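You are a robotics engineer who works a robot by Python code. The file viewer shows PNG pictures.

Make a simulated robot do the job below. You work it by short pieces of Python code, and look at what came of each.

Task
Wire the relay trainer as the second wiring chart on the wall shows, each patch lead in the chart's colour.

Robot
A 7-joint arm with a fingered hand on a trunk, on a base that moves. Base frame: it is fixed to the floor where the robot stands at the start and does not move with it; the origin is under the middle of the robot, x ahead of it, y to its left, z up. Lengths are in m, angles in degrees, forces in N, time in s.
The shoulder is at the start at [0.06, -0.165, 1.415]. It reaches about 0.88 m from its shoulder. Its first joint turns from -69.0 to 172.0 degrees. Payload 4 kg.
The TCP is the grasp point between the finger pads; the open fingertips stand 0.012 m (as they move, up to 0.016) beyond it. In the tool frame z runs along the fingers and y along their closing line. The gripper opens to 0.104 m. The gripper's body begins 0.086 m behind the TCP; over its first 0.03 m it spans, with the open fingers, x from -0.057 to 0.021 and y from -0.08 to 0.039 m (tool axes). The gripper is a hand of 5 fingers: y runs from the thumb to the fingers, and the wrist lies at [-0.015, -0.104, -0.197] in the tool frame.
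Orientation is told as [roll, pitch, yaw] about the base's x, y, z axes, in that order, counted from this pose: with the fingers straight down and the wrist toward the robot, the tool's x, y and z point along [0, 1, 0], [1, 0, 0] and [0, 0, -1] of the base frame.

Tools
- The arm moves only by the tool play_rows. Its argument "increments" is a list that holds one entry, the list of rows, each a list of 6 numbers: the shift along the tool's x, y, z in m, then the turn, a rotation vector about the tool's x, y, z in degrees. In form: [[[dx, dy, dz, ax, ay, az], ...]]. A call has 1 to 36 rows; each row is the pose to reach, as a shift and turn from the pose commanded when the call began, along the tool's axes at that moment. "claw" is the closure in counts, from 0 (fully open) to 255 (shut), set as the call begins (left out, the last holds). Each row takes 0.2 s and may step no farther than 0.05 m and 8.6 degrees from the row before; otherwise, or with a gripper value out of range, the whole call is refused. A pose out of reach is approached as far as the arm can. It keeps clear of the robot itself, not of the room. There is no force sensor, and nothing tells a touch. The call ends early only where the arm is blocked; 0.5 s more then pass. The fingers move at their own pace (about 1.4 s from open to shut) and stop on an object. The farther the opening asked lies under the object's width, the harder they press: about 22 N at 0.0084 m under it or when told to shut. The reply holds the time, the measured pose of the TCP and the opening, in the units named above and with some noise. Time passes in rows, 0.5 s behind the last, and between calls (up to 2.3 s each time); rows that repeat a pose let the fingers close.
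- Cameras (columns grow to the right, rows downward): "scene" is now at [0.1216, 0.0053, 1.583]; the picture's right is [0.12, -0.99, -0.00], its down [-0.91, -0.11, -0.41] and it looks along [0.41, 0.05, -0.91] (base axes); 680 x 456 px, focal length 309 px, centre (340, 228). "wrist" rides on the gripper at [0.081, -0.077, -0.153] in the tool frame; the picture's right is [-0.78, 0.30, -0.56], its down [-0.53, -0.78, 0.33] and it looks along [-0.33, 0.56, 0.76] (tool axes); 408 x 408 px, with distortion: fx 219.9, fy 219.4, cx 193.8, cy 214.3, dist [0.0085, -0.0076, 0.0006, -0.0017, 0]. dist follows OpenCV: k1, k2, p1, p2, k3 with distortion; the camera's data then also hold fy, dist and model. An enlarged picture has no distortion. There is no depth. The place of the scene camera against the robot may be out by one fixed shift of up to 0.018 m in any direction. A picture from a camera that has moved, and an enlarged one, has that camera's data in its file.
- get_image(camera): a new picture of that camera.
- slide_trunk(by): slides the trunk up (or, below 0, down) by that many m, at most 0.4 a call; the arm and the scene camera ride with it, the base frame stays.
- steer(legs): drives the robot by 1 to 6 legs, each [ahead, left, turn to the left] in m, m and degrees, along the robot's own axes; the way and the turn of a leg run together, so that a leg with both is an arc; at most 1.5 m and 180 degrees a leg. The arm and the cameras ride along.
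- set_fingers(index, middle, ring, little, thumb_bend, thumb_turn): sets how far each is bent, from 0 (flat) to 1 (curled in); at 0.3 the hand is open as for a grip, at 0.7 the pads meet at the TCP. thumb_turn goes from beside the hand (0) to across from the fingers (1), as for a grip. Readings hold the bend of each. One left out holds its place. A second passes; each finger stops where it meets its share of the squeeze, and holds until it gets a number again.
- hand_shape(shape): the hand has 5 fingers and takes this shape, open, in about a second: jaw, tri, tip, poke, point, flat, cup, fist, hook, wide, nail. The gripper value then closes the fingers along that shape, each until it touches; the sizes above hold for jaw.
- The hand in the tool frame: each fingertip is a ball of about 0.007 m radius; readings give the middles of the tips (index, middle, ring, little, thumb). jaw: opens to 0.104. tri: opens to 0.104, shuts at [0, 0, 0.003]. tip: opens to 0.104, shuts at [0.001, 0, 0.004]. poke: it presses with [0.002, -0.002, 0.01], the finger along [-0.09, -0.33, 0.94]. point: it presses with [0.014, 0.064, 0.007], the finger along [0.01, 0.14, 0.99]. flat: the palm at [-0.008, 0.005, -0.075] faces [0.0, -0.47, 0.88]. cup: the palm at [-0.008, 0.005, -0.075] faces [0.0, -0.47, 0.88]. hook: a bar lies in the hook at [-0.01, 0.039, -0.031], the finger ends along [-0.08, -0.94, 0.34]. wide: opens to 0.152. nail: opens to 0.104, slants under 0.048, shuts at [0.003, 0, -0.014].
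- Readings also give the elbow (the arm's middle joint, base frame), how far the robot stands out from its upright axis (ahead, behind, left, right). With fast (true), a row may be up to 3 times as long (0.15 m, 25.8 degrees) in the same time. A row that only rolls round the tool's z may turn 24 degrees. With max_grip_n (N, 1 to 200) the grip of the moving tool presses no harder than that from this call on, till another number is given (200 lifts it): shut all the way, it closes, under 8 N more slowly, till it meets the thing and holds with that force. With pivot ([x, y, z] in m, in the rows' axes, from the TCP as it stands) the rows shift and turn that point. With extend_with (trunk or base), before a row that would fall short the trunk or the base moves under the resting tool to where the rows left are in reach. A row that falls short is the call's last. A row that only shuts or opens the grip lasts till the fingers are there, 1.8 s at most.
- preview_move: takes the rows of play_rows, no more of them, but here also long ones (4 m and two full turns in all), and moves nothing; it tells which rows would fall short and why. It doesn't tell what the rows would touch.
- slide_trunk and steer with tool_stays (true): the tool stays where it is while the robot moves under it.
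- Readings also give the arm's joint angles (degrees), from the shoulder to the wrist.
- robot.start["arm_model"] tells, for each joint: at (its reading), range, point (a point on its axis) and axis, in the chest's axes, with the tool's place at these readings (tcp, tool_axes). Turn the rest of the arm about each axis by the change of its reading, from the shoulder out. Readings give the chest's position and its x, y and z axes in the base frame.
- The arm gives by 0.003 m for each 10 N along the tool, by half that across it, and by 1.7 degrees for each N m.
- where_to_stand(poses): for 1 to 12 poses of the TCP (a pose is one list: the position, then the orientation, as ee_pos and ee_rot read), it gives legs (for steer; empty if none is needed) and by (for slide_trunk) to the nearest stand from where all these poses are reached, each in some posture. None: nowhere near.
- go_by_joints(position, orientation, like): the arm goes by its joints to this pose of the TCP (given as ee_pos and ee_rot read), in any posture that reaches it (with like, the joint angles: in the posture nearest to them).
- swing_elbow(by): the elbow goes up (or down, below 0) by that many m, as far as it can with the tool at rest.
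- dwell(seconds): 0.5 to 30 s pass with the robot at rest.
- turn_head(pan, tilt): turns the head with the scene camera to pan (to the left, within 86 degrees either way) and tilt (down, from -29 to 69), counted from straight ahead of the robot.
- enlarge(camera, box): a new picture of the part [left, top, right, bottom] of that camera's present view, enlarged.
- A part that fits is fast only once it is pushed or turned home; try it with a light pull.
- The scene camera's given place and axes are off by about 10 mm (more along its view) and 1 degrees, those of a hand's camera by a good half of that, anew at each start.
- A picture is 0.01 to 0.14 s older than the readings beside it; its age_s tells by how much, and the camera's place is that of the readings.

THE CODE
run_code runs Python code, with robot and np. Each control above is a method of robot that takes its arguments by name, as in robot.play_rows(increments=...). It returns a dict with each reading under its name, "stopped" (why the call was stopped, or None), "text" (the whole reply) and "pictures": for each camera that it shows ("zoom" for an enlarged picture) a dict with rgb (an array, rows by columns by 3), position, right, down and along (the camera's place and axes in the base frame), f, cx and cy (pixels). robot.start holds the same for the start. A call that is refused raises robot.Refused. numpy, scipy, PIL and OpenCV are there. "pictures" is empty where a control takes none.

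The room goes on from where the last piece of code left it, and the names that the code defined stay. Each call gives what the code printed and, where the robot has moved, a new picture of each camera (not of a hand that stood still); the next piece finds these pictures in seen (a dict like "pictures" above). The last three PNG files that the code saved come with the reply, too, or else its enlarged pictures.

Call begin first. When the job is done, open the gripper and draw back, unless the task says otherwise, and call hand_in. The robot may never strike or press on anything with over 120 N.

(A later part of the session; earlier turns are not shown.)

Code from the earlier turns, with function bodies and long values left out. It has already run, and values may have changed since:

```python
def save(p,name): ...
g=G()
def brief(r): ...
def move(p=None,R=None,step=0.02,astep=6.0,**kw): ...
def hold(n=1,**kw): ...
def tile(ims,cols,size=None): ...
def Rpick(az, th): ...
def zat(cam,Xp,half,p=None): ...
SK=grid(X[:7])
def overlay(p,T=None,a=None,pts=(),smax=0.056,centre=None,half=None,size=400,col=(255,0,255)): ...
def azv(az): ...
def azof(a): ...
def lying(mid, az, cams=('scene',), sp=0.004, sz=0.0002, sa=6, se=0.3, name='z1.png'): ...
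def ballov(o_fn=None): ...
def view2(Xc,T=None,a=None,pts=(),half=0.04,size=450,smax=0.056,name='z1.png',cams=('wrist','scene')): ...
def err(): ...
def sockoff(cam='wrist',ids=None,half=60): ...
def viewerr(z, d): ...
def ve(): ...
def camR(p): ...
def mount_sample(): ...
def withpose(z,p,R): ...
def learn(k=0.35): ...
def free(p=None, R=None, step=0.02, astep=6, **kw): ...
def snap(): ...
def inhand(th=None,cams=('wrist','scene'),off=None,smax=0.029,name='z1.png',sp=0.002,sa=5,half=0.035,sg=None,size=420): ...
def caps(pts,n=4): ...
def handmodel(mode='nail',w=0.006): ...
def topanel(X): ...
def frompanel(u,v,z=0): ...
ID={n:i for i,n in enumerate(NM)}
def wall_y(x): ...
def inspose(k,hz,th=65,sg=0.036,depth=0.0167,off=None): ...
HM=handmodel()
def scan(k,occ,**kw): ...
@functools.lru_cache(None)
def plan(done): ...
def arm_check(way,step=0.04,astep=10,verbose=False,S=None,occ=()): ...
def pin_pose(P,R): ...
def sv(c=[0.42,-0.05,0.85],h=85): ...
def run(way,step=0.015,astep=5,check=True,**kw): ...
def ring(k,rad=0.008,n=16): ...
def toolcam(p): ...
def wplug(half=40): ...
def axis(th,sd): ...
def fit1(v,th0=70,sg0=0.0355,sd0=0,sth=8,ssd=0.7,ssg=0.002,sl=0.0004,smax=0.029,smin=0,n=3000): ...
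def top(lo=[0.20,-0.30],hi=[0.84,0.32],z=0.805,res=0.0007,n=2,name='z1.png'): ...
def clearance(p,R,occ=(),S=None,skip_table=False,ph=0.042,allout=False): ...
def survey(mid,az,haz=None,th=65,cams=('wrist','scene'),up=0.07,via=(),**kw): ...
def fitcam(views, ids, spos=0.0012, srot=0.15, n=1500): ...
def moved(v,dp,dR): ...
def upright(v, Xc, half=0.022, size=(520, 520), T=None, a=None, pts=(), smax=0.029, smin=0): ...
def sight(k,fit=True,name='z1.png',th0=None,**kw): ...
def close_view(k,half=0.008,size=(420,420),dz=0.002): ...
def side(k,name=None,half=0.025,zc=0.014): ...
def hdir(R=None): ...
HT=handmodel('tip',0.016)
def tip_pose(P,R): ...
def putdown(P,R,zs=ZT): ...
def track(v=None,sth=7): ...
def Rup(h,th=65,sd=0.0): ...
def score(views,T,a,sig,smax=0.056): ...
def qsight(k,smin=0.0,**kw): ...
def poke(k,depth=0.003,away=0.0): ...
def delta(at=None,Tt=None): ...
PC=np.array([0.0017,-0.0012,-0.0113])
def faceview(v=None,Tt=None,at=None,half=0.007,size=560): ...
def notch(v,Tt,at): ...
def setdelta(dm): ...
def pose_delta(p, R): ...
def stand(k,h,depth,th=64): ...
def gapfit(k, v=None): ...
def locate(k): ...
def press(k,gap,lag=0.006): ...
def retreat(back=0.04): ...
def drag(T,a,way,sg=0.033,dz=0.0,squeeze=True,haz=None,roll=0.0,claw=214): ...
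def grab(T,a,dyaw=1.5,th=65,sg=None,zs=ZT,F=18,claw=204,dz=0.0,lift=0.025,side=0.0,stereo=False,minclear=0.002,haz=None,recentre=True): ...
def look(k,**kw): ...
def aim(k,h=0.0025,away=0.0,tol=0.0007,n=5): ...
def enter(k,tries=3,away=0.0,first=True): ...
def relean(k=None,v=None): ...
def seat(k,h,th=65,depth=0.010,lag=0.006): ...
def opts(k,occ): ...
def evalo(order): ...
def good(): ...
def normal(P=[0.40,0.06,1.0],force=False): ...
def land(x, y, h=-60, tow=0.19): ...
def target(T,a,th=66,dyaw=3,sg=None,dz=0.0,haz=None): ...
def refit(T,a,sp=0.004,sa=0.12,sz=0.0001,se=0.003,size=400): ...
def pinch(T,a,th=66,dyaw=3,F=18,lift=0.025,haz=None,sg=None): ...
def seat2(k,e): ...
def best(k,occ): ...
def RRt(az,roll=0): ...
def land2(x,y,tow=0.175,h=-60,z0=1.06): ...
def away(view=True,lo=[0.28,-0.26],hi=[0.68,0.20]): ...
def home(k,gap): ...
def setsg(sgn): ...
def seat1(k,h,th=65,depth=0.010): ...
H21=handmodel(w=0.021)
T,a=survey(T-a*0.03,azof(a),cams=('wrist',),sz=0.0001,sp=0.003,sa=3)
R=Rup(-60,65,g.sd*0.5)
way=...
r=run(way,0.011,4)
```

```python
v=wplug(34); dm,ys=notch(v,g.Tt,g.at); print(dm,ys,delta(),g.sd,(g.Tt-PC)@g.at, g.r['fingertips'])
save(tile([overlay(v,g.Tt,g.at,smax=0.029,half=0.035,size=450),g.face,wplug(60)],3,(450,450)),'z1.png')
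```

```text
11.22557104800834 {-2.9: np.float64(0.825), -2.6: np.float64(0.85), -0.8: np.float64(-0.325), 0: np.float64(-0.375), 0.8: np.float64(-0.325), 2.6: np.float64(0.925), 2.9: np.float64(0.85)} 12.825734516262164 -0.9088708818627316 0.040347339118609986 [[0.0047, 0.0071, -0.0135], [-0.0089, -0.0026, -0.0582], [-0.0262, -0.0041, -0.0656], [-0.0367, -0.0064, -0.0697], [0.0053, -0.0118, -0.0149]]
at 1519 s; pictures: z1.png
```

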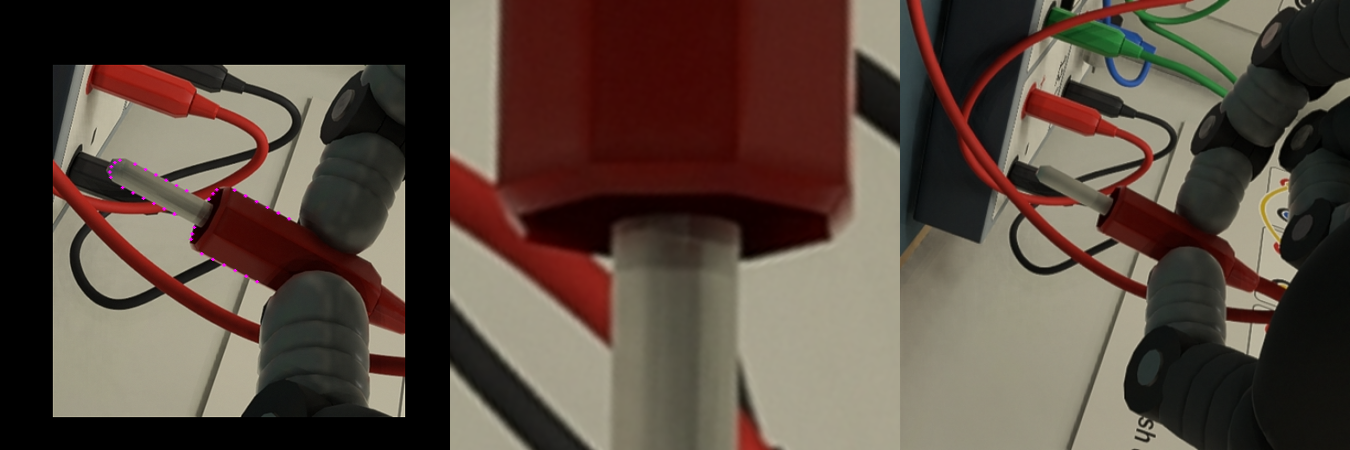

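```python
setdelta(11.2); k='T4'; S=SK[ID[k]]
for hh in (-62,-66,-70):
    print(hh,clearance(*pin_pose(S+[0,0,0.034],Rup(hh,69,g.sd)),g.occ,HM,True,allout=True),clearance(*pin_pose(S+[0,0,0.027],Rup(hh,65,g.sd)),g.occ,HM,True,allout=True))
h=-65; R=Rup(h,68,g.sd*0.5); ims=[]
way=[pin_pose([0.43,-0.06,0.945],R),pin_pose([0.48,-0.01,0.965],R),pin_pose([0.53,0.0,0.962],R)]
print(arm_check(way,occ=g.occ))
r=run(way,0.008); track(); sv([0.5,-0.02,0.86],60)
way=[pin_pose([0.575,-0.005,0.945],R),pin_pose(S+[0,0,0.085],R),pin_pose(S+[0,0,0.06],R)]
print(arm_check(way,occ=g.occ))
r=run(way,0.006); brief(r); track(); sv([0.5,-0.02,0.86],60); ims.append(side(k,half=0.035,zc=0.02))
save(tile(ims,3,(450,450)),'z1.png')
```

```text
-62 [('B3', 11, 23), ('B4', 15, 19), ('lamp', 16, 0), ('relay', 19, 17)] [('B3', 10, 23), ('lamp', 12, 0), ('relay', 13, 17), ('B4', 14, 19)]
-66 [('box', 13, 75), ('B3', 13, 23), ('lamp', 16, 0), ('B4', 17, 19)] [('lamp', 11, 0), ('relay', 12, 17), ('B3', 13, 23), ('box', 15, 75)]
-70 [('box', 4, 75), ('lamp', 15, 0), ('B3', 15, 22), ('relay', 17, 15)] [('box', 6, 75), ('lamp', 11, 0), ('relay', 11, 15), ('B3', 15, 22)]
ik True q end [-15.  26. -17. 105. -54. -47.   8.] elbow-wall 0.235 worst (0.0764, 'B4', 12, array([ 0.537, -0.013,  0.959]))
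(True, np.float64(0.2354473019016569), (0.0764, 'B4', 12, array([ 0.537, -0.013,  0.959])))
theta 80.3 side 0.3 sg 0.0404 dy -0.0007 score 3.75 tip [ 0.0415 -0.0016 -0.0045]
ik True q end [ -2.  21. -19.  81. -63. -38.  20.] elbow-wall 0.286 worst (0.0292, 'T5', 12, array([ 0.604, -0.028,  0.892]))
(True, np.float64(0.28592721791785725), (0.0292, 'T5', 12, array([ 0.604, -0.028,  0.892])))
t 1530.2 pos [0.6063, -0.0283, 0.8929] rot [-68.1, -0.1, 25.0] w 0.0036 q [-1.5, 21.2, -19.2, 80.9, -63.0, -38.8, 19.3] elb [0.1423, 0.0201, 1.0925] stop None
theta 80.0 side 0.0 sg 0.0404 dy -0.0006 score 3.68 tip [ 0.0415 -0.0017 -0.0043]
at 1530 s; pictures: scene, wrist, z1.png
```

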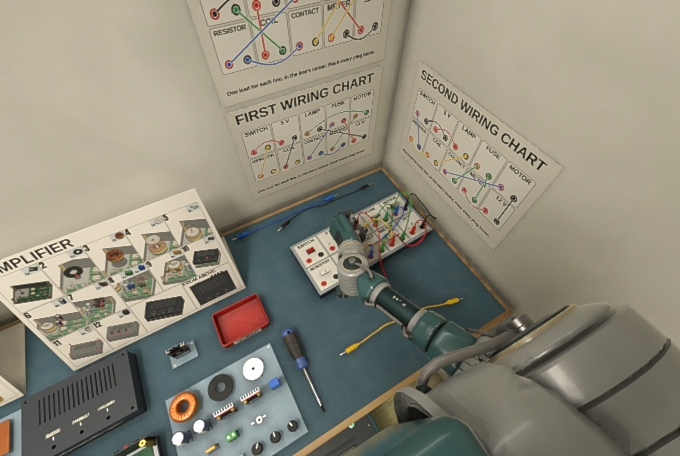

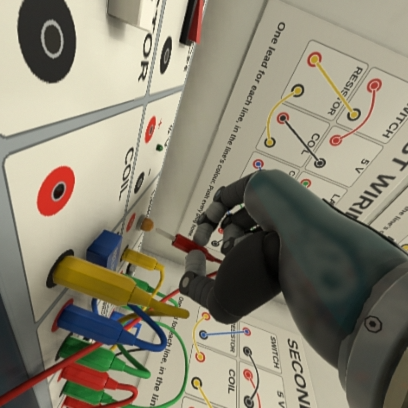

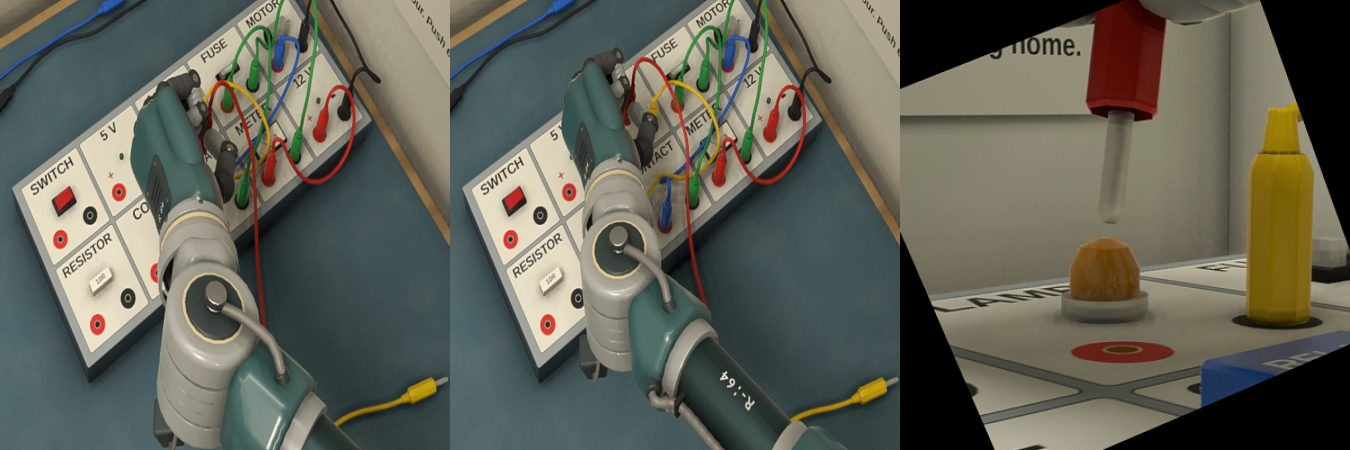

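```python
ok=enter(k,3); print(ok); brief(g.r); save(tile(g.ims,3,(400,400)),'z1.png')
```

```text
T4 tip: away -3.8 right -1.8 up 21.0 | th 80.1 sg 40.4 | tilt away -10.9 right -5.2 | lag 0.0 |  3.68
     lean: model 10.5 seen 11.7 -> th 81.1 sd -0.6 away -4.6
  T4 tip: away -1.9 right 0.6 up 7.6 | th 82.0 sg 40.4 | tilt away -12.7 right -5.8 | lag -0.6 |  4.11
     lean: model 12.5 seen 11.9 -> th 81.4 sd -0.3 away -1.4
  T4 tip: away 1.4 right -0.0 up 2.4 | th 80.1 sg 40.4 | tilt away -10.6 right -5.8 | lag -0.5 |  4.43
     lean: model 10.3 seen 11.9 -> th 81.6 sd -0.3 away 0.2
  T4 tip: away -0.6 right -0.3 up -3.1 | th 81.7 sg 40.3 | tilt away -12.5 right -5.6 | lag -1.2 |  4.28
IN
     lean: model 12.2 seen None -> th 81.7 sd -0.3 away -0.6
True
t 1533.9 pos [0.6078, -0.0333, 0.8672] rot [-68.1, 0.0, 25.0] w 0.0036 q [0.3, 20.1, -19.8, 74.4, -68.8, -37.0, 26.1] elb [0.1536, 0.0274, 1.0901] stop None
at 1534 s; pictures: scene, wrist, z1.png
```

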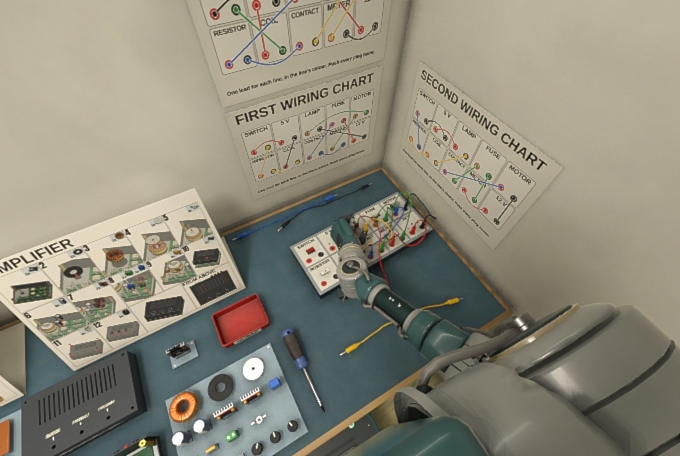

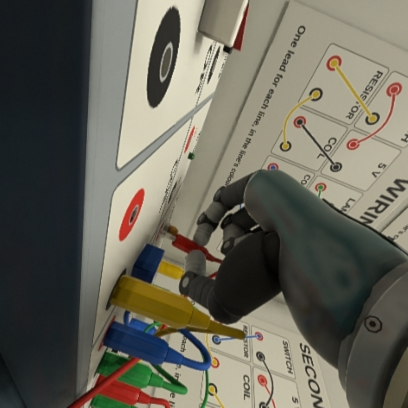

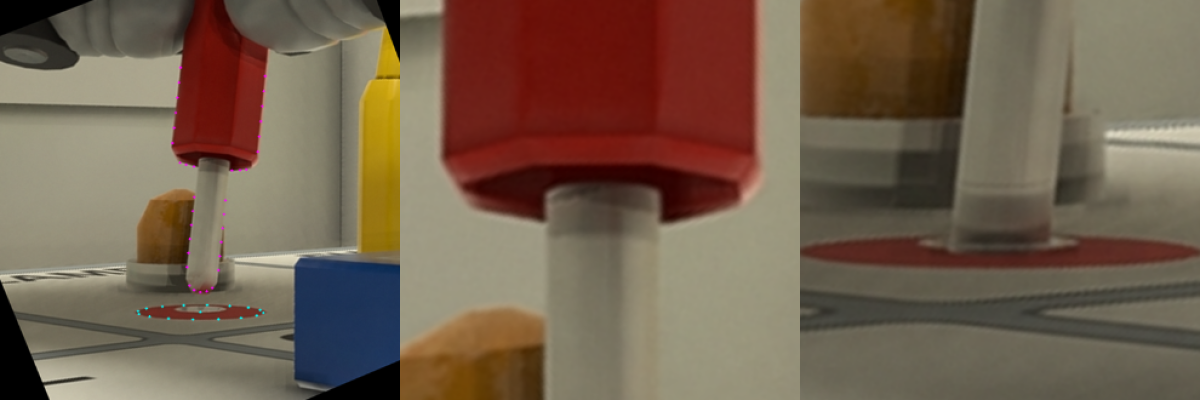

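```python
ims,e=seat1(k,h,66,0.0095); brief(g.r); save(tile(ims,2),'z1.png')
```

```text
clear [('B3', 15, 22), ('relay', 19, 15), ('box', 19, 75), ('B4', 19, 19)]
  T4 tip: away -1.3 right -0.3 up -2.8 | th 68.3 sg 40.3 | tilt away -1.4 right -1.1 | lag 0.6 |  4.41
  err [-1.2 -0.4 -1.5]
t 1538.0 pos [0.603, -0.0248, 0.8592] rot [-66.1, -0.2, 24.8] w 0.0028 q [-0.2, 19.4, -19.7, 74.5, -67.5, -36.7, 25.9] elb [0.1495, 0.0315, 1.0867] stop None
at 1538 s; pictures: scene, wrist, z1.png
```

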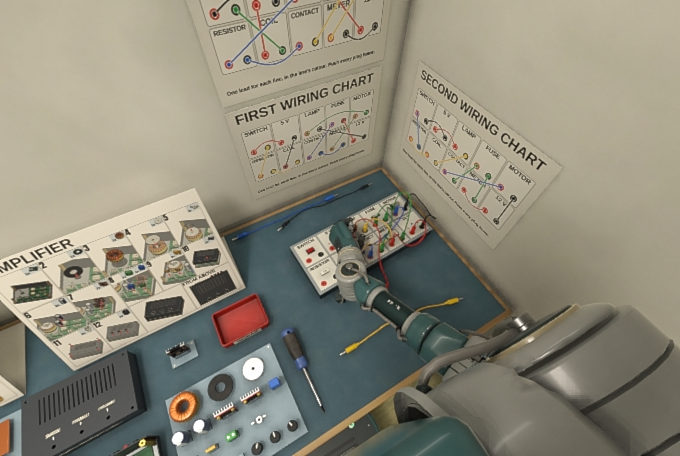

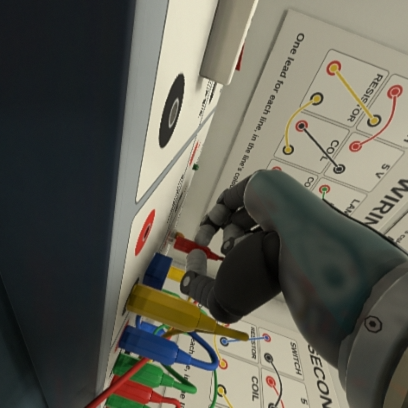

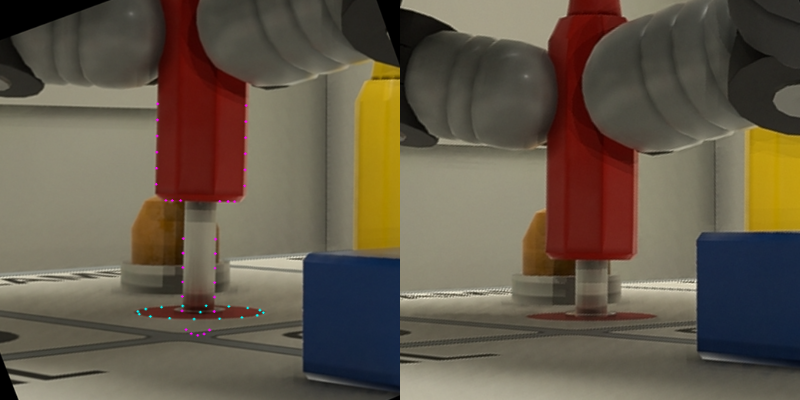

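```python
im=seat2(k,e); save(im,'z2.png'); home(k,0.0071)
```

```text
press start offset [-0.3 -0.6  1. ]
  pressed (array([-0.2,  0. ,  7.9]), array([-0.1, -0.5, -0. ]))
at 1553 s; pictures: scene, wrist, z2.png, z1.png
```

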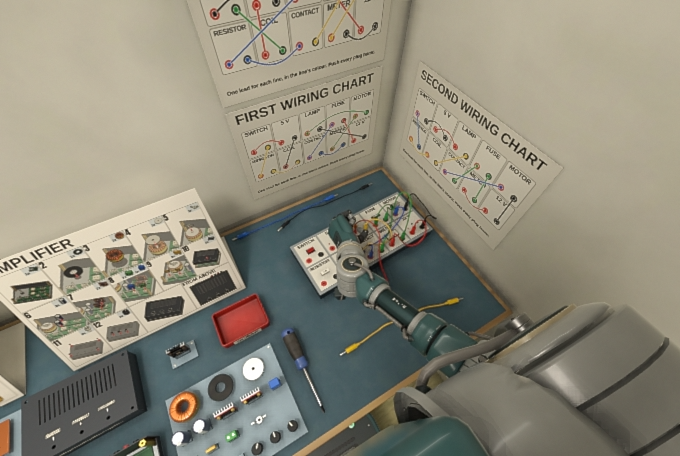

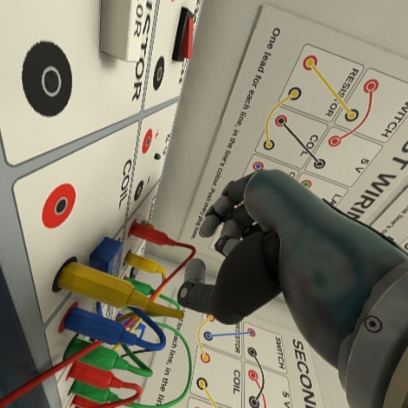

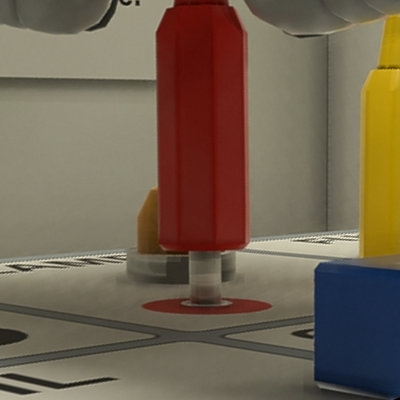

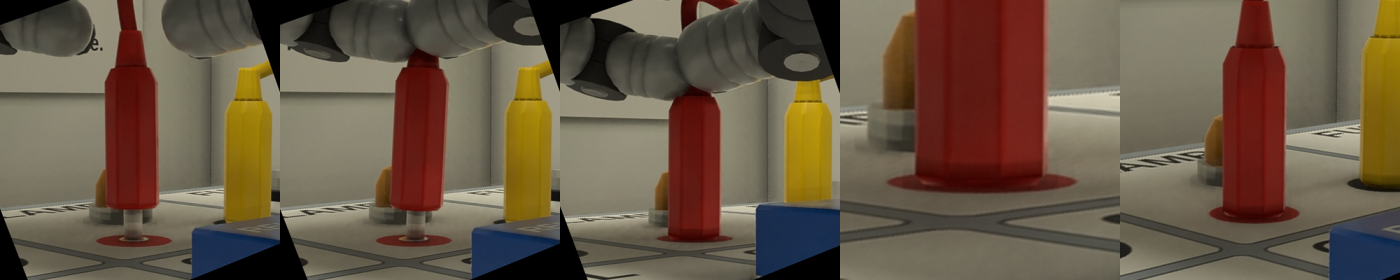

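```python
away()
```

```text
t 1560.5 pos [0.4295, -0.0332, 0.986] rot [-10.2, 0.1, 0.0] w 0.0221 q [-29.6, 32.5, 13.9, 126.3, 20.0, -62.7, 8.1] elb [0.0094, -0.0486, 1.155] stop None
t 1562.4 pos [0.34, -0.1096, 0.967] rot [14.8, -0.3, 0.2] w 0.0221 q [-52.2, 39.3, 35.4, 109.4, 81.0, -44.4, -22.7] elb [-0.0619, -0.0867, 1.2423] stop None
at 1562 s; pictures: scene, wrist, z1.png
```

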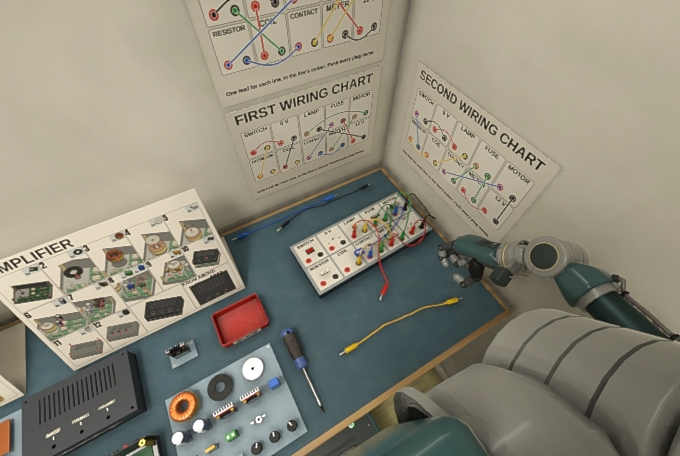

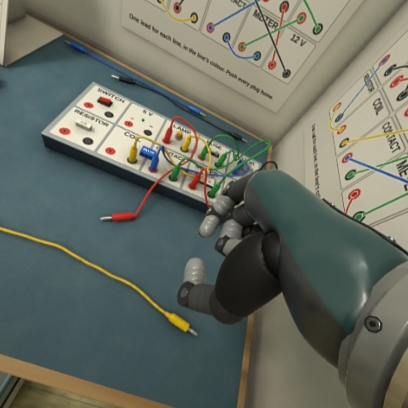

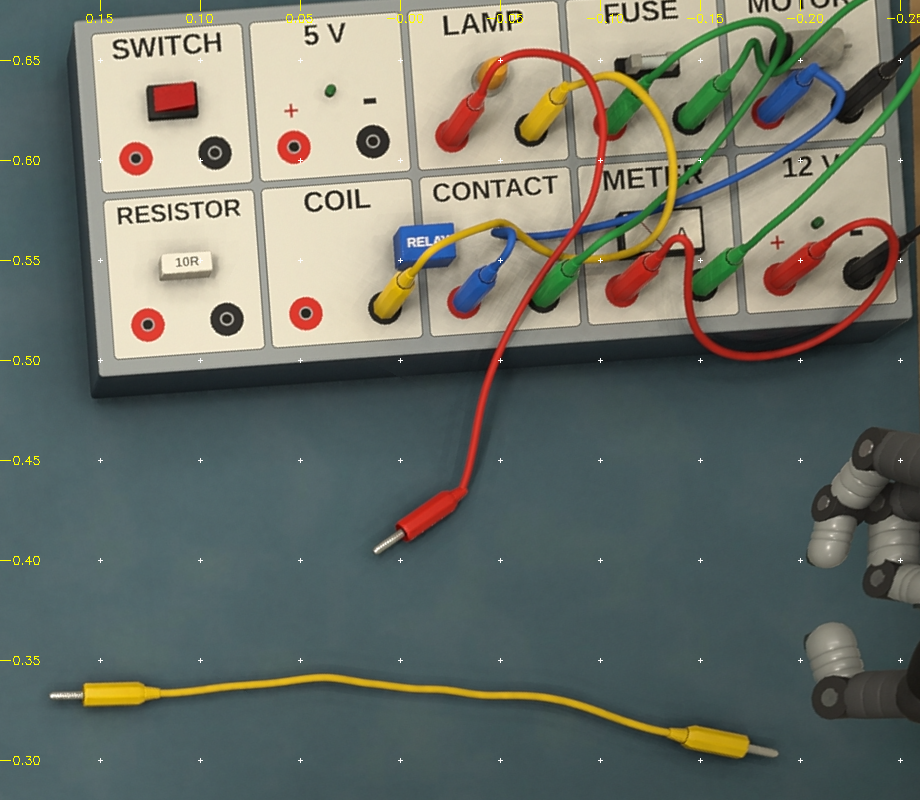

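```python
def push(mid,az,way,th=80,d0=0.0165,claw=232,fit=True,z=0.8105,via=()):
    # two fingertips side by side push a lying plug sideways, from its far (index) side
    R=Rpick(az-90,th); mid=np.array([mid[0],mid[1],z]); n=azv(az-90)
    w=list(via)+[tip_pose(mid+n*d0+[0,0,0.08],R)]
    print(arm_check(w,S=HT,occ=g.occ)); r=run(w,0.02); brief(r)
    robot.hand_shape(shape='tip'); hold(4,claw=claw,max_grip_n=5)
    ims=[]
    if fit:
        T,a=lying([mid[0],mid[1],0.8055],az,('wrist',),sz=0.0002,sp=0.003,sa=4,name=None); ims+=g.ov
        m2=T-a*0.033; m2[2]=z
        if np.linalg.norm(m2-mid)<0.008: mid=m2; az=azof(a); R=Rpick(az-90,th); n=azv(az-90)
    P=mid+n*d0; cl=clearance(*tip_pose(P,R),g.occ,HT,True,allout=True); print(cl)
    if cl[0][1]<2: raise RuntimeError('no room')
    run([tip_pose(P+[0,0,0.02],R)],0.012); move(*tip_pose(P,R),step=0.004); hold(1); print(err())
    for Q,az2 in way:
        R=Rpick(az2-90,th); n=azv(az2-90); Qm=np.array([Q[0],Q[1],z])
        move(*tip_pose(Qm+n*0.0125,R),step=0.004,astep=3); hold(1); print(err())
        ims+=view2([Q[0],Q[1],0.806],name=None,size=400,half=0.05,cams=('wrist',))
    move(g.p+n*0.004+[0,0,0.004],step=0.004); free(g.p+[0,0,0.07],step=0.012)
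    save(tile(ims,3,(400,400)),'z1.png')
push([0.4235,-0.015],124,[([0.405,-0.022],100)],via=[tip_pose([0.41,-0.03,0.95],Rpick(60,80))])
```

```text
ik True q end [-21.  -2.  16. 114. -15. -60.  48.] elbow-wall 0.210 worst (0.0614, 'B4', 1, array([ 0.437, -0.007,  0.894]))
(True, np.float64(0.21030489299028993), (0.0614, 'B4', 1, array([ 0.437, -0.007,  0.894])))
t 1566.4 pos [0.4376, -0.0056, 0.8934] rot [10.0, 0.3, -56.3] w 0.0221 q [-22.9, 9.9, 7.7, 113.6, -14.3, -63.5, 62.5] elb [0.0201, 0.0756, 1.0999] stop None
tip [0.4051 0.0126 0.8055] pinch [ 0.4256 -0.017   0.8055] az 124.6 el 0.1 [3.75]
[('box', 31, 6), ('B4', 47, 9), ('B5', 53, 7), ('B3', 62, 0)]
(array([-0.8, -0.4,  0.8]), array([-0.1, -0.1, -0. ]))
(array([-2.1,  0.1, -0.8]), array([-0.1, -0. , -0. ]))
at 1579 s; pictures: scene, wrist, z1.png
```

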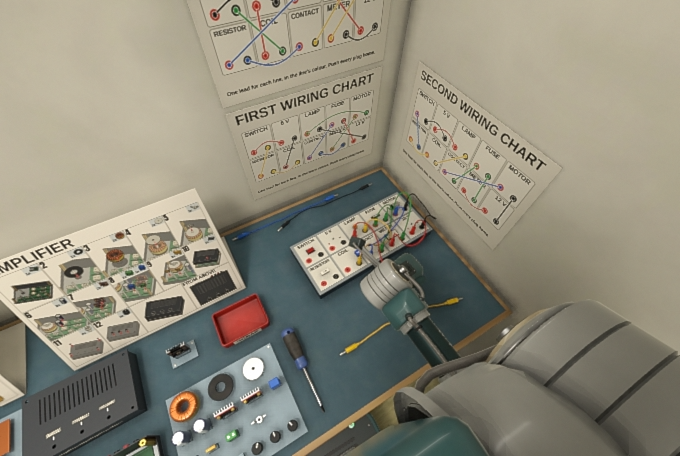

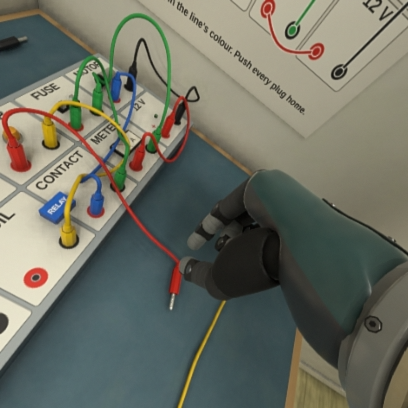

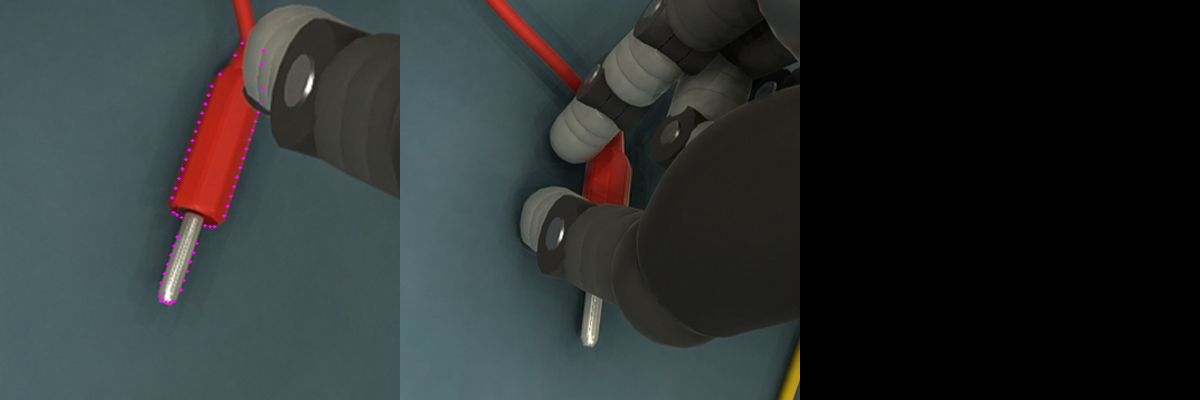

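```python
robot.hand_shape(shape='nail'); hold(4,claw=204,max_grip_n=5)
normal(force=True)
T,a=survey([0.405,-0.018,0.8055],110,cams=('wrist',),sz=0.0001,sp=0.005,sa=7)
P,R=target(T,a); print(clearance(*pin_pose(P,R),g.occ,H21,True,allout=True))
```

```text
t 1591.3 pos [0.3991, 0.0586, 0.9853] rot [5.2, 0.2, -0.1] w 0.0207 q [-34.3, 30.4, 9.3, 132.5, 25.4, -60.2, 16.8] elb [-0.0179, -0.0364, 1.1607] stop None
ik True q end [-22.  49.   1.  78. 106. -50. -54.] elbow-wall 0.159 worst (0.0306, 'wall', 69, array([ 0.396, -0.066,  0.861]))
t 1593.8 pos [0.3989, -0.0666, 0.8612] rot [24.7, 0.1, 19.9] w 0.0207 q [-21.8, 45.6, 5.6, 78.4, 100.0, -53.2, -52.2] elb [0.0618, -0.1057, 1.1851] stop None
tip [0.3917 0.0105 0.8054] pinch [ 0.4042 -0.0233  0.8055] az 110.4 el -0.1 [3.91]
[('box', 27, 46), ('B5', 44, 46), ('B6', 45, 46), ('B4', 49, 7)]
at 1594 s; pictures: scene, wrist, z1.png
```

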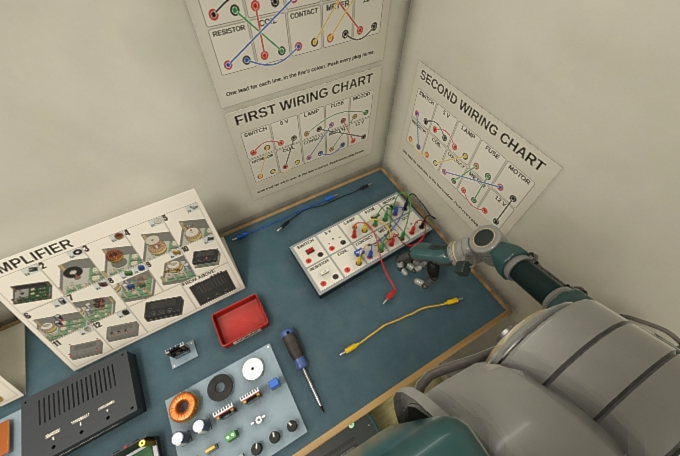

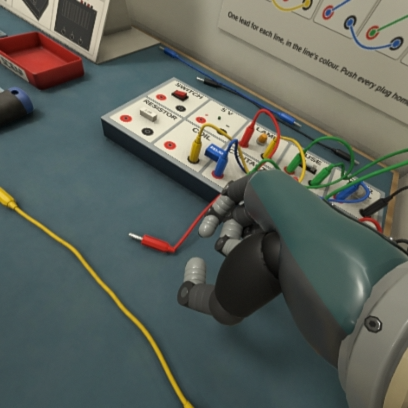

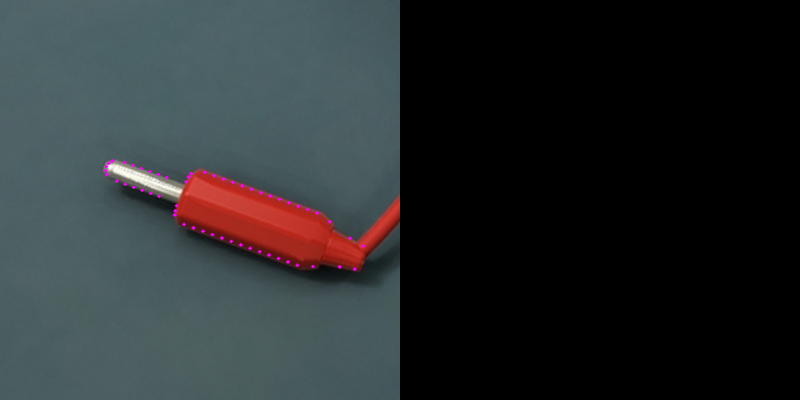

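```python
P,R=target(T,a,th=68)
run([pin_pose(P+[0,0,0.05],R)],0.02,claw=204,max_grip_n=5)
free(*pin_pose(P+[0,0,0.005],R),step=0.005)
T2,a2,im,v=refit(T,a); save(tile([im,zat('wrist',T-a*0.04,70)],2,(500,500)),'z1.png')
```

```text
refit: pinch moved [ 1.3 -0.7 -0.1] az 111.0 [3.93]
at 1598 s; pictures: scene, wrist, z1.png
```

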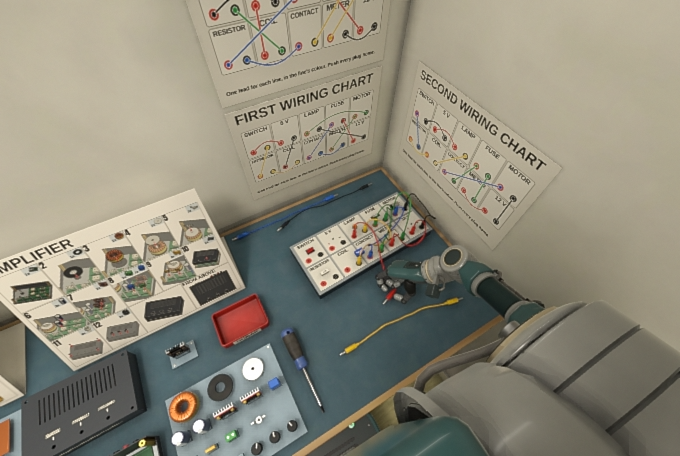

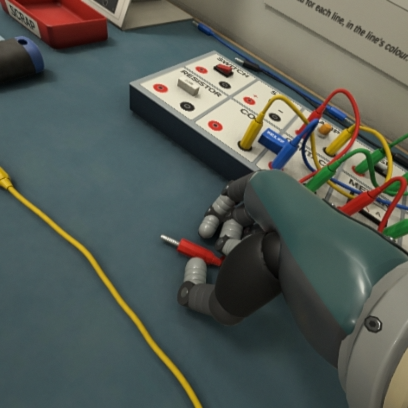

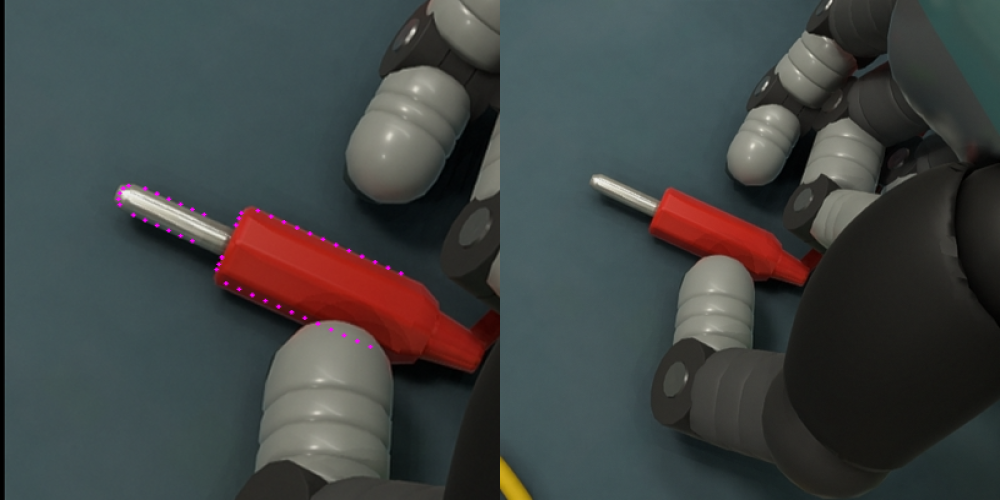

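```python
pinch(T2,a2,th=68); print(good())
```

```text
down (array([ 0.7, -1. ,  2.6]), array([0.3, 0.1, 0.2]))
shut (array([ 0.6, -0.9,  2.7]), array([0.3, 0.1, 0.2])) 0.0061
width 0.0043 [0.0042, 0.008, -0.0128] [0.0014, -0.0131, -0.0156]
theta 68.3 side 0.4 sg 0.0367 dy 0.0005 score 4.16 tip [ 0.0358 -0.0004  0.0023]
hold: width 0.0043 tips gap 0.0211 lean seen 0.23481942585913268 model 0.7
True
at 1606 s; pictures: scene, wrist, z1.png
```

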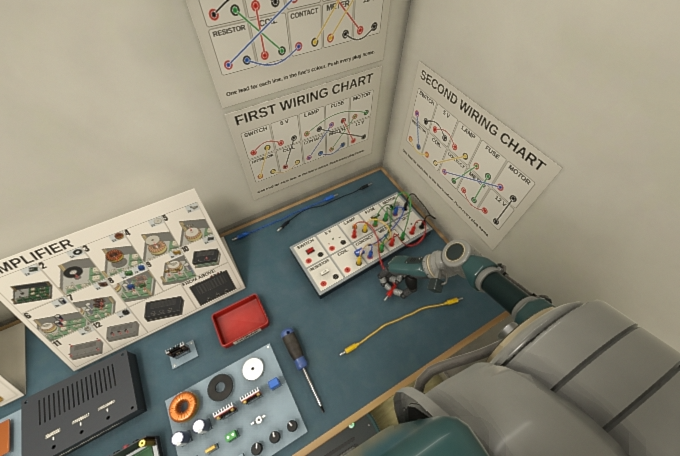

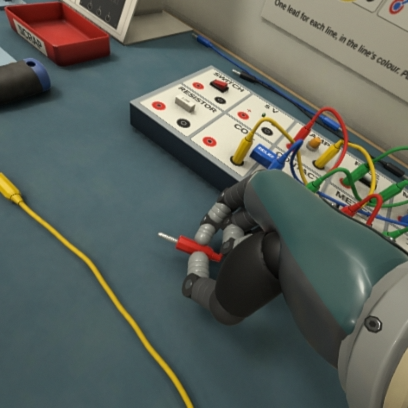

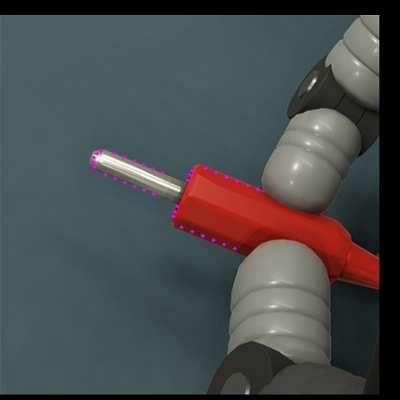

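```python
k='T2'; h=-58; S=SK[ID[k]]; R=Rup(h,66,g.sd*0.5); ims=[]
way=[pin_pose([0.42,-0.025,0.88],Rpick(102,78)),pin_pose([0.445,-0.03,0.955],Rpick(90,115)),pin_pose([0.49,-0.035,0.99],R)]
print(arm_check(way,occ=g.occ))
r=run(way,0.011,4); track()
way=[pin_pose([0.58,-0.06,1.02],R),pin_pose([0.67,-0.03,1.0],R),pin_pose([0.70,0.04,0.95],R)]
print(arm_check(way,occ=g.occ))
r=run(way,0.01,4); track(); sv([0.62,0.0,0.87],55)
way=[pin_pose([0.65,0.075,0.93],R),pin_pose(S+[0,0,0.085],R)]
print(arm_check(way,occ=g.occ))
r=run(way,0.008,4); brief(r); track(); sv([0.62,0.0,0.87],55)
r=run([pin_pose(S+[0,0,0.06],R)],0.006); brief(r); track(); ims.append(side(k,half=0.035,zc=0.02))
save(tile(ims,3,(450,450)),'z1.png')
```

```text
ik True q end [-28.  33.  -6. 115. -44. -37.   4.] elbow-wall 0.182 worst (0.0471, 'table', 0, array([ 0.413, -0.022,  0.842]))
(True, np.float64(0.1818726718976852), (0.0471, 'table', 0, array([ 0.413, -0.022,  0.842])))
theta 69.3 side -0.0 sg 0.0370 dy -0.0002 score 3.23 tip [ 0.0363 -0.0014  0.0018]
ik True q end [ 12.  16. -20.  77. -46. -35.  -2.] elbow-wall 0.219 worst (0.072, 'res', 75, array([0.708, 0.028, 0.947]))
(True, np.float64(0.21941389402360995), (0.072, 'res', 75, array([0.708, 0.028, 0.947])))
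theta 70.1 side 0.4 sg 0.0371 dy -0.0005 score 3.68 tip [ 0.0365 -0.0015  0.0013]
ik True q end [ -5.  17. -19.  91. -57. -37.   6.] elbow-wall 0.333 worst (0.0588, 'box', 75, array([0.629, 0.056, 0.922]))
(True, np.float64(0.33346535047828474), (0.0588, 'box', 75, array([0.629, 0.056, 0.922])))
t 1624.4 pos [0.5995, 0.0484, 0.9154] rot [-66.1, 0.5, 32.1] w 0.0038 q [-5.0, 16.2, -19.0, 90.3, -57.4, -37.1, 5.1] elb [0.1224, 0.0464, 1.0817] stop None
theta 69.4 side 1.0 sg 0.0371 dy -0.0005 score 3.27 tip [ 0.0364 -0.001   0.0018]
t 1626.1 pos [0.6001, 0.0497, 0.8919] rot [-66.1, 0.5, 32.1] w 0.0038 q [-4.4, 14.6, -18.7, 85.1, -63.3, -34.7, 10.8] elb [0.1254, 0.0587, 1.082] stop None
theta 69.5 side 0.4 sg 0.0370 dy -0.0004 score 3.16 tip [ 0.0364 -0.0013  0.0017]
at 1626 s; pictures: scene, wrist, z1.png
```

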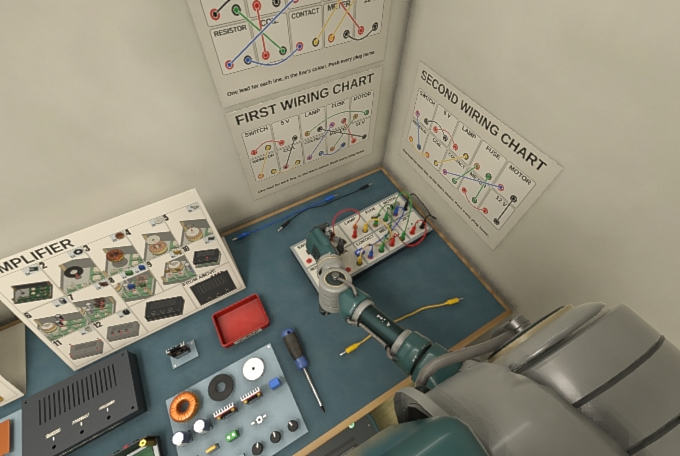

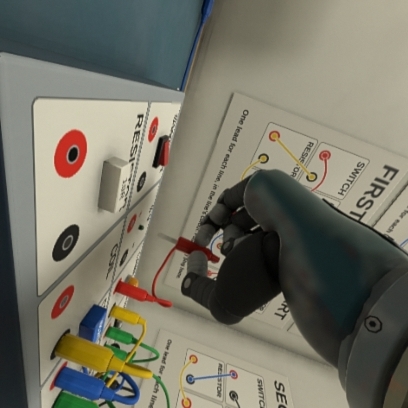

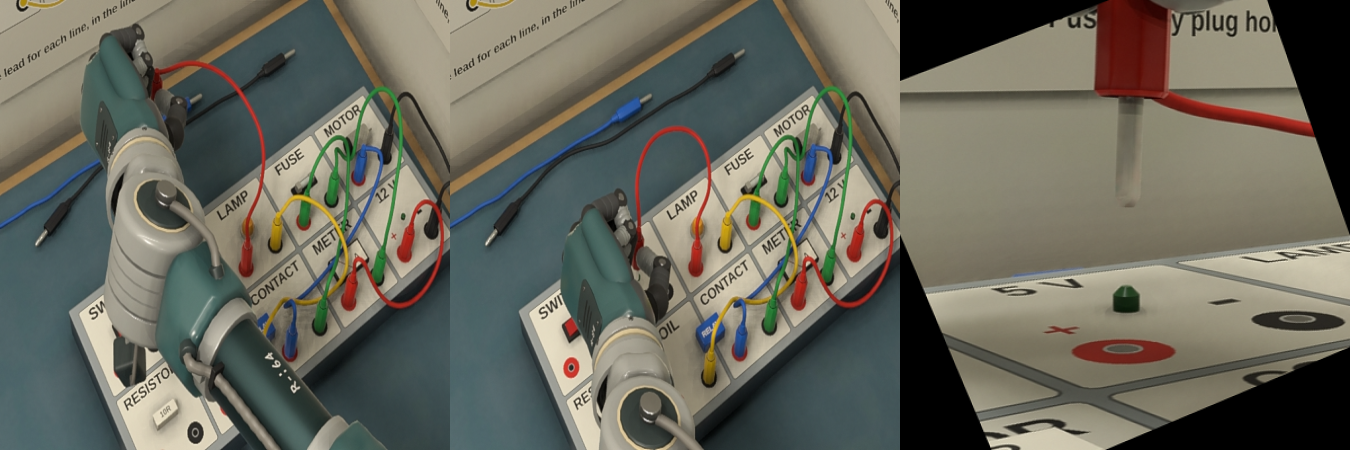

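```python
print(clearance(*pin_pose(S+[0,0,0.026],Rup(h,66,g.sd)),g.occ,HM,True,allout=True))
ok=enter(k,3); print(ok); ims0=list(g.ims)
if ok:
    ims,e=seat1(k,h,66,0.0095); ims0+=ims
save(tile(ims0,3,(400,400)),'z1.png')
```

```text
[('switch', 14, 7), ('box', 17, 0), ('led1', 22, 0), ('relay', 26, 15)]
  T2 tip: away 1.5 right 0.7 up 23.1 | th 68.8 sg 36.9 | tilt away -2.5 right -1.2 | lag -0.2 |  3.06
     lean: model 1.1 seen 1.3 -> th 69.1 sd 0.4 away 1.3
  T2 tip: away 0.8 right 0.8 up 7.9 | th 68.5 sg 37.0 | tilt away -2.3 right -0.9 | lag -0.2 |  3.03
     lean: model 0.8 seen 3.0 -> th 70.4 sd -0.6 away -0.6
  T2 tip: away -0.0 right 0.7 up 2.0 | th 70.2 sg 37.1 | tilt away -3.9 right -1.4 | lag -0.4 |  3.24
     lean: model 2.4 seen -7.1 -> th 70.2 sd -0.6 away -0.0
  T2 tip: away -0.8 right -0.3 up -2.4 | th 70.7 sg 36.5 | tilt away -4.9 right -0.7 | lag -0.9 |  3.82
IN
     lean: model 3.6 seen 3.1 -> th 70.3 sd -0.8 away -0.5
True
  clear [('switch', 20, 7), ('box', 23, 12), ('led1', 29, 0), ('table', 30, 75)]
  T2 tip: away 0.2 right -0.4 up -3.7 | th 65.8 sg 36.1 | tilt away 0.5 right -0.3 | lag -0.4 |  3.62
  err [-0.4 -0.4  0.4]
at 1633 s; pictures: scene, wrist, z1.png
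```

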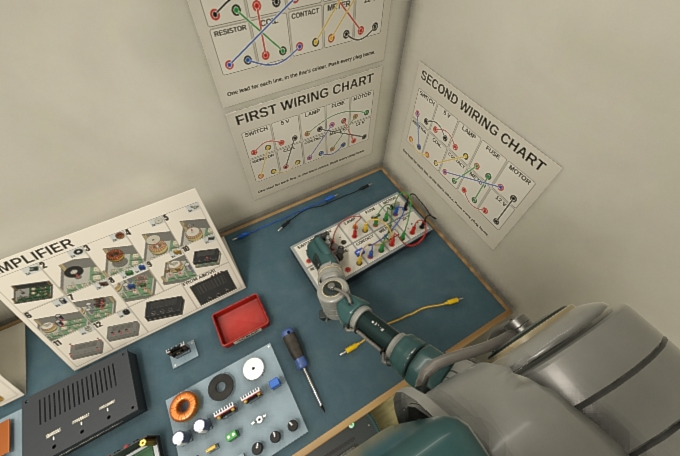

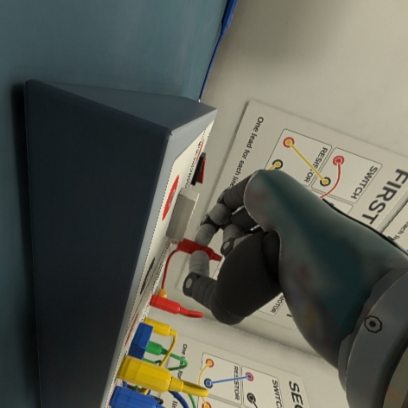

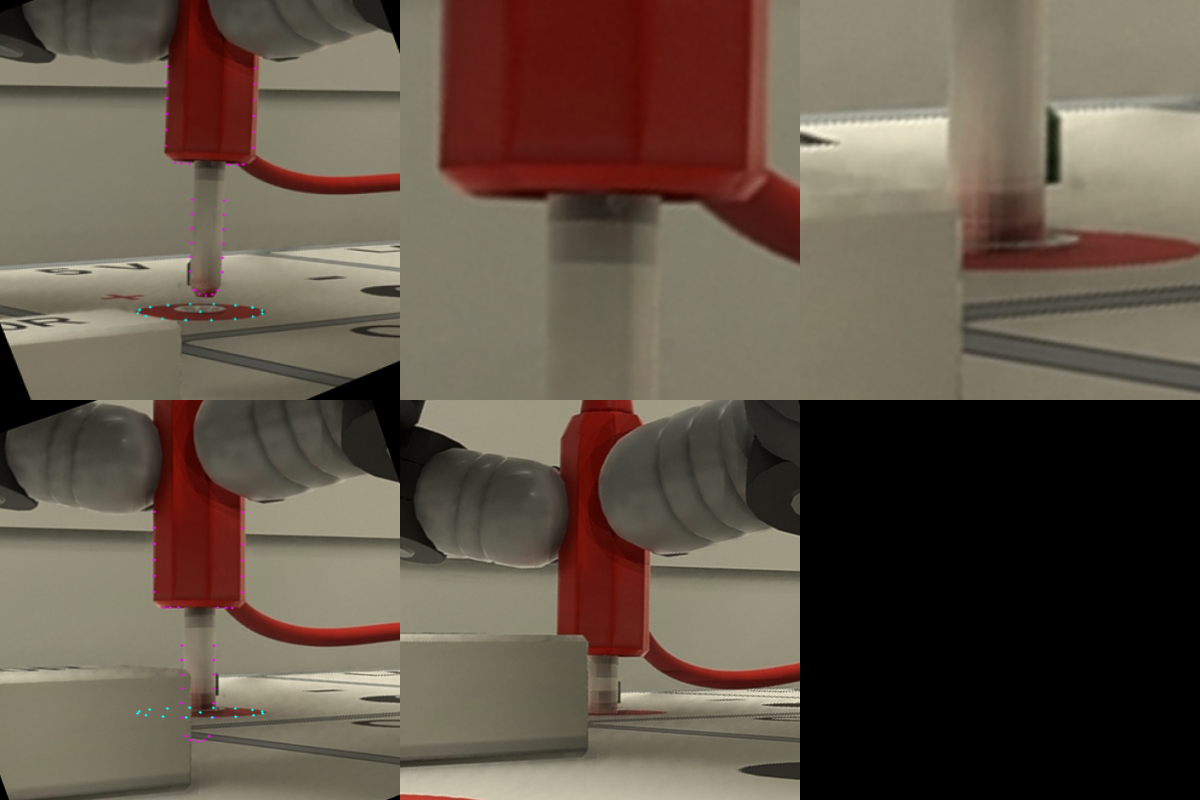

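```python
im=seat2(k,e); save(im,'z2.png'); home(k,0.0071)
```

```text
press start offset [-0.   0.2  0.9]
  pressed (array([ 1.3, -0.4,  7.6]), array([-0.1, -0.7,  0.1]))
at 1649 s; pictures: scene, wrist, z2.png, z1.png
```

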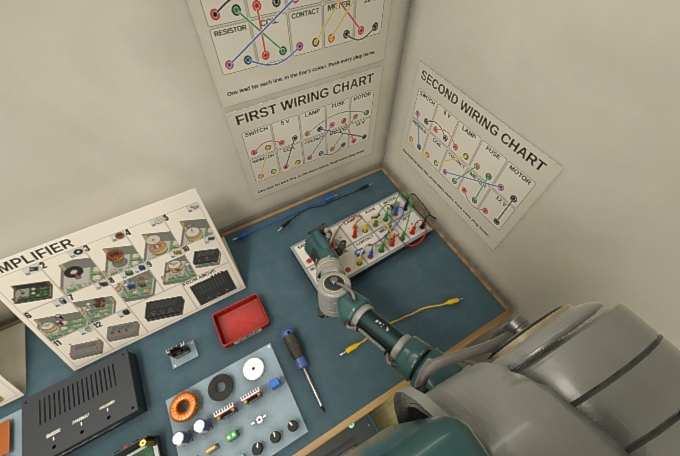

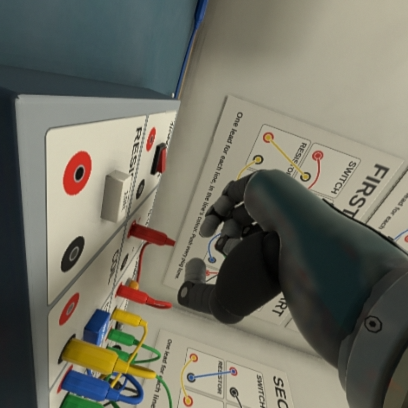

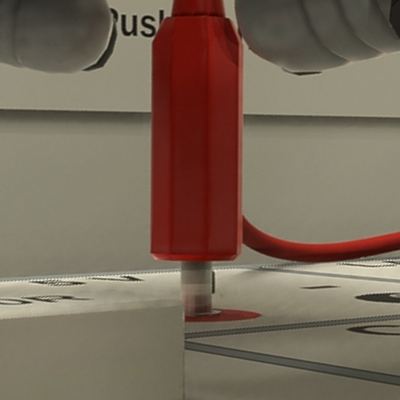

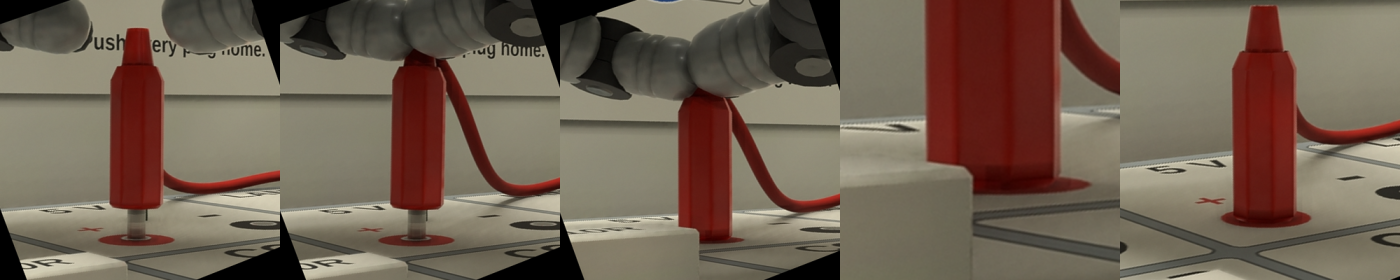

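```python
away(lo=[0.42,-0.26],hi=[0.84,0.34])
```

```text
t 1656.4 pos [0.4295, -0.0339, 0.9886] rot [-10.0, 0.1, -0.1] w 0.0222 q [-27.9, 27.5, 16.5, 126.6, 20.7, -65.2, 2.4] elb [0.0066, -0.0253, 1.1397] stop None
t 1658.7 pos [0.3397, -0.109, 0.9661] rot [15.1, 0.2, 0.2] w 0.0222 q [-46.8, 33.7, 37.8, 109.1, 77.5, -52.5, -24.4] elb [-0.0615, -0.0582, 1.2112] stop None
at 1659 s; pictures: scene, wrist, z1.png
```

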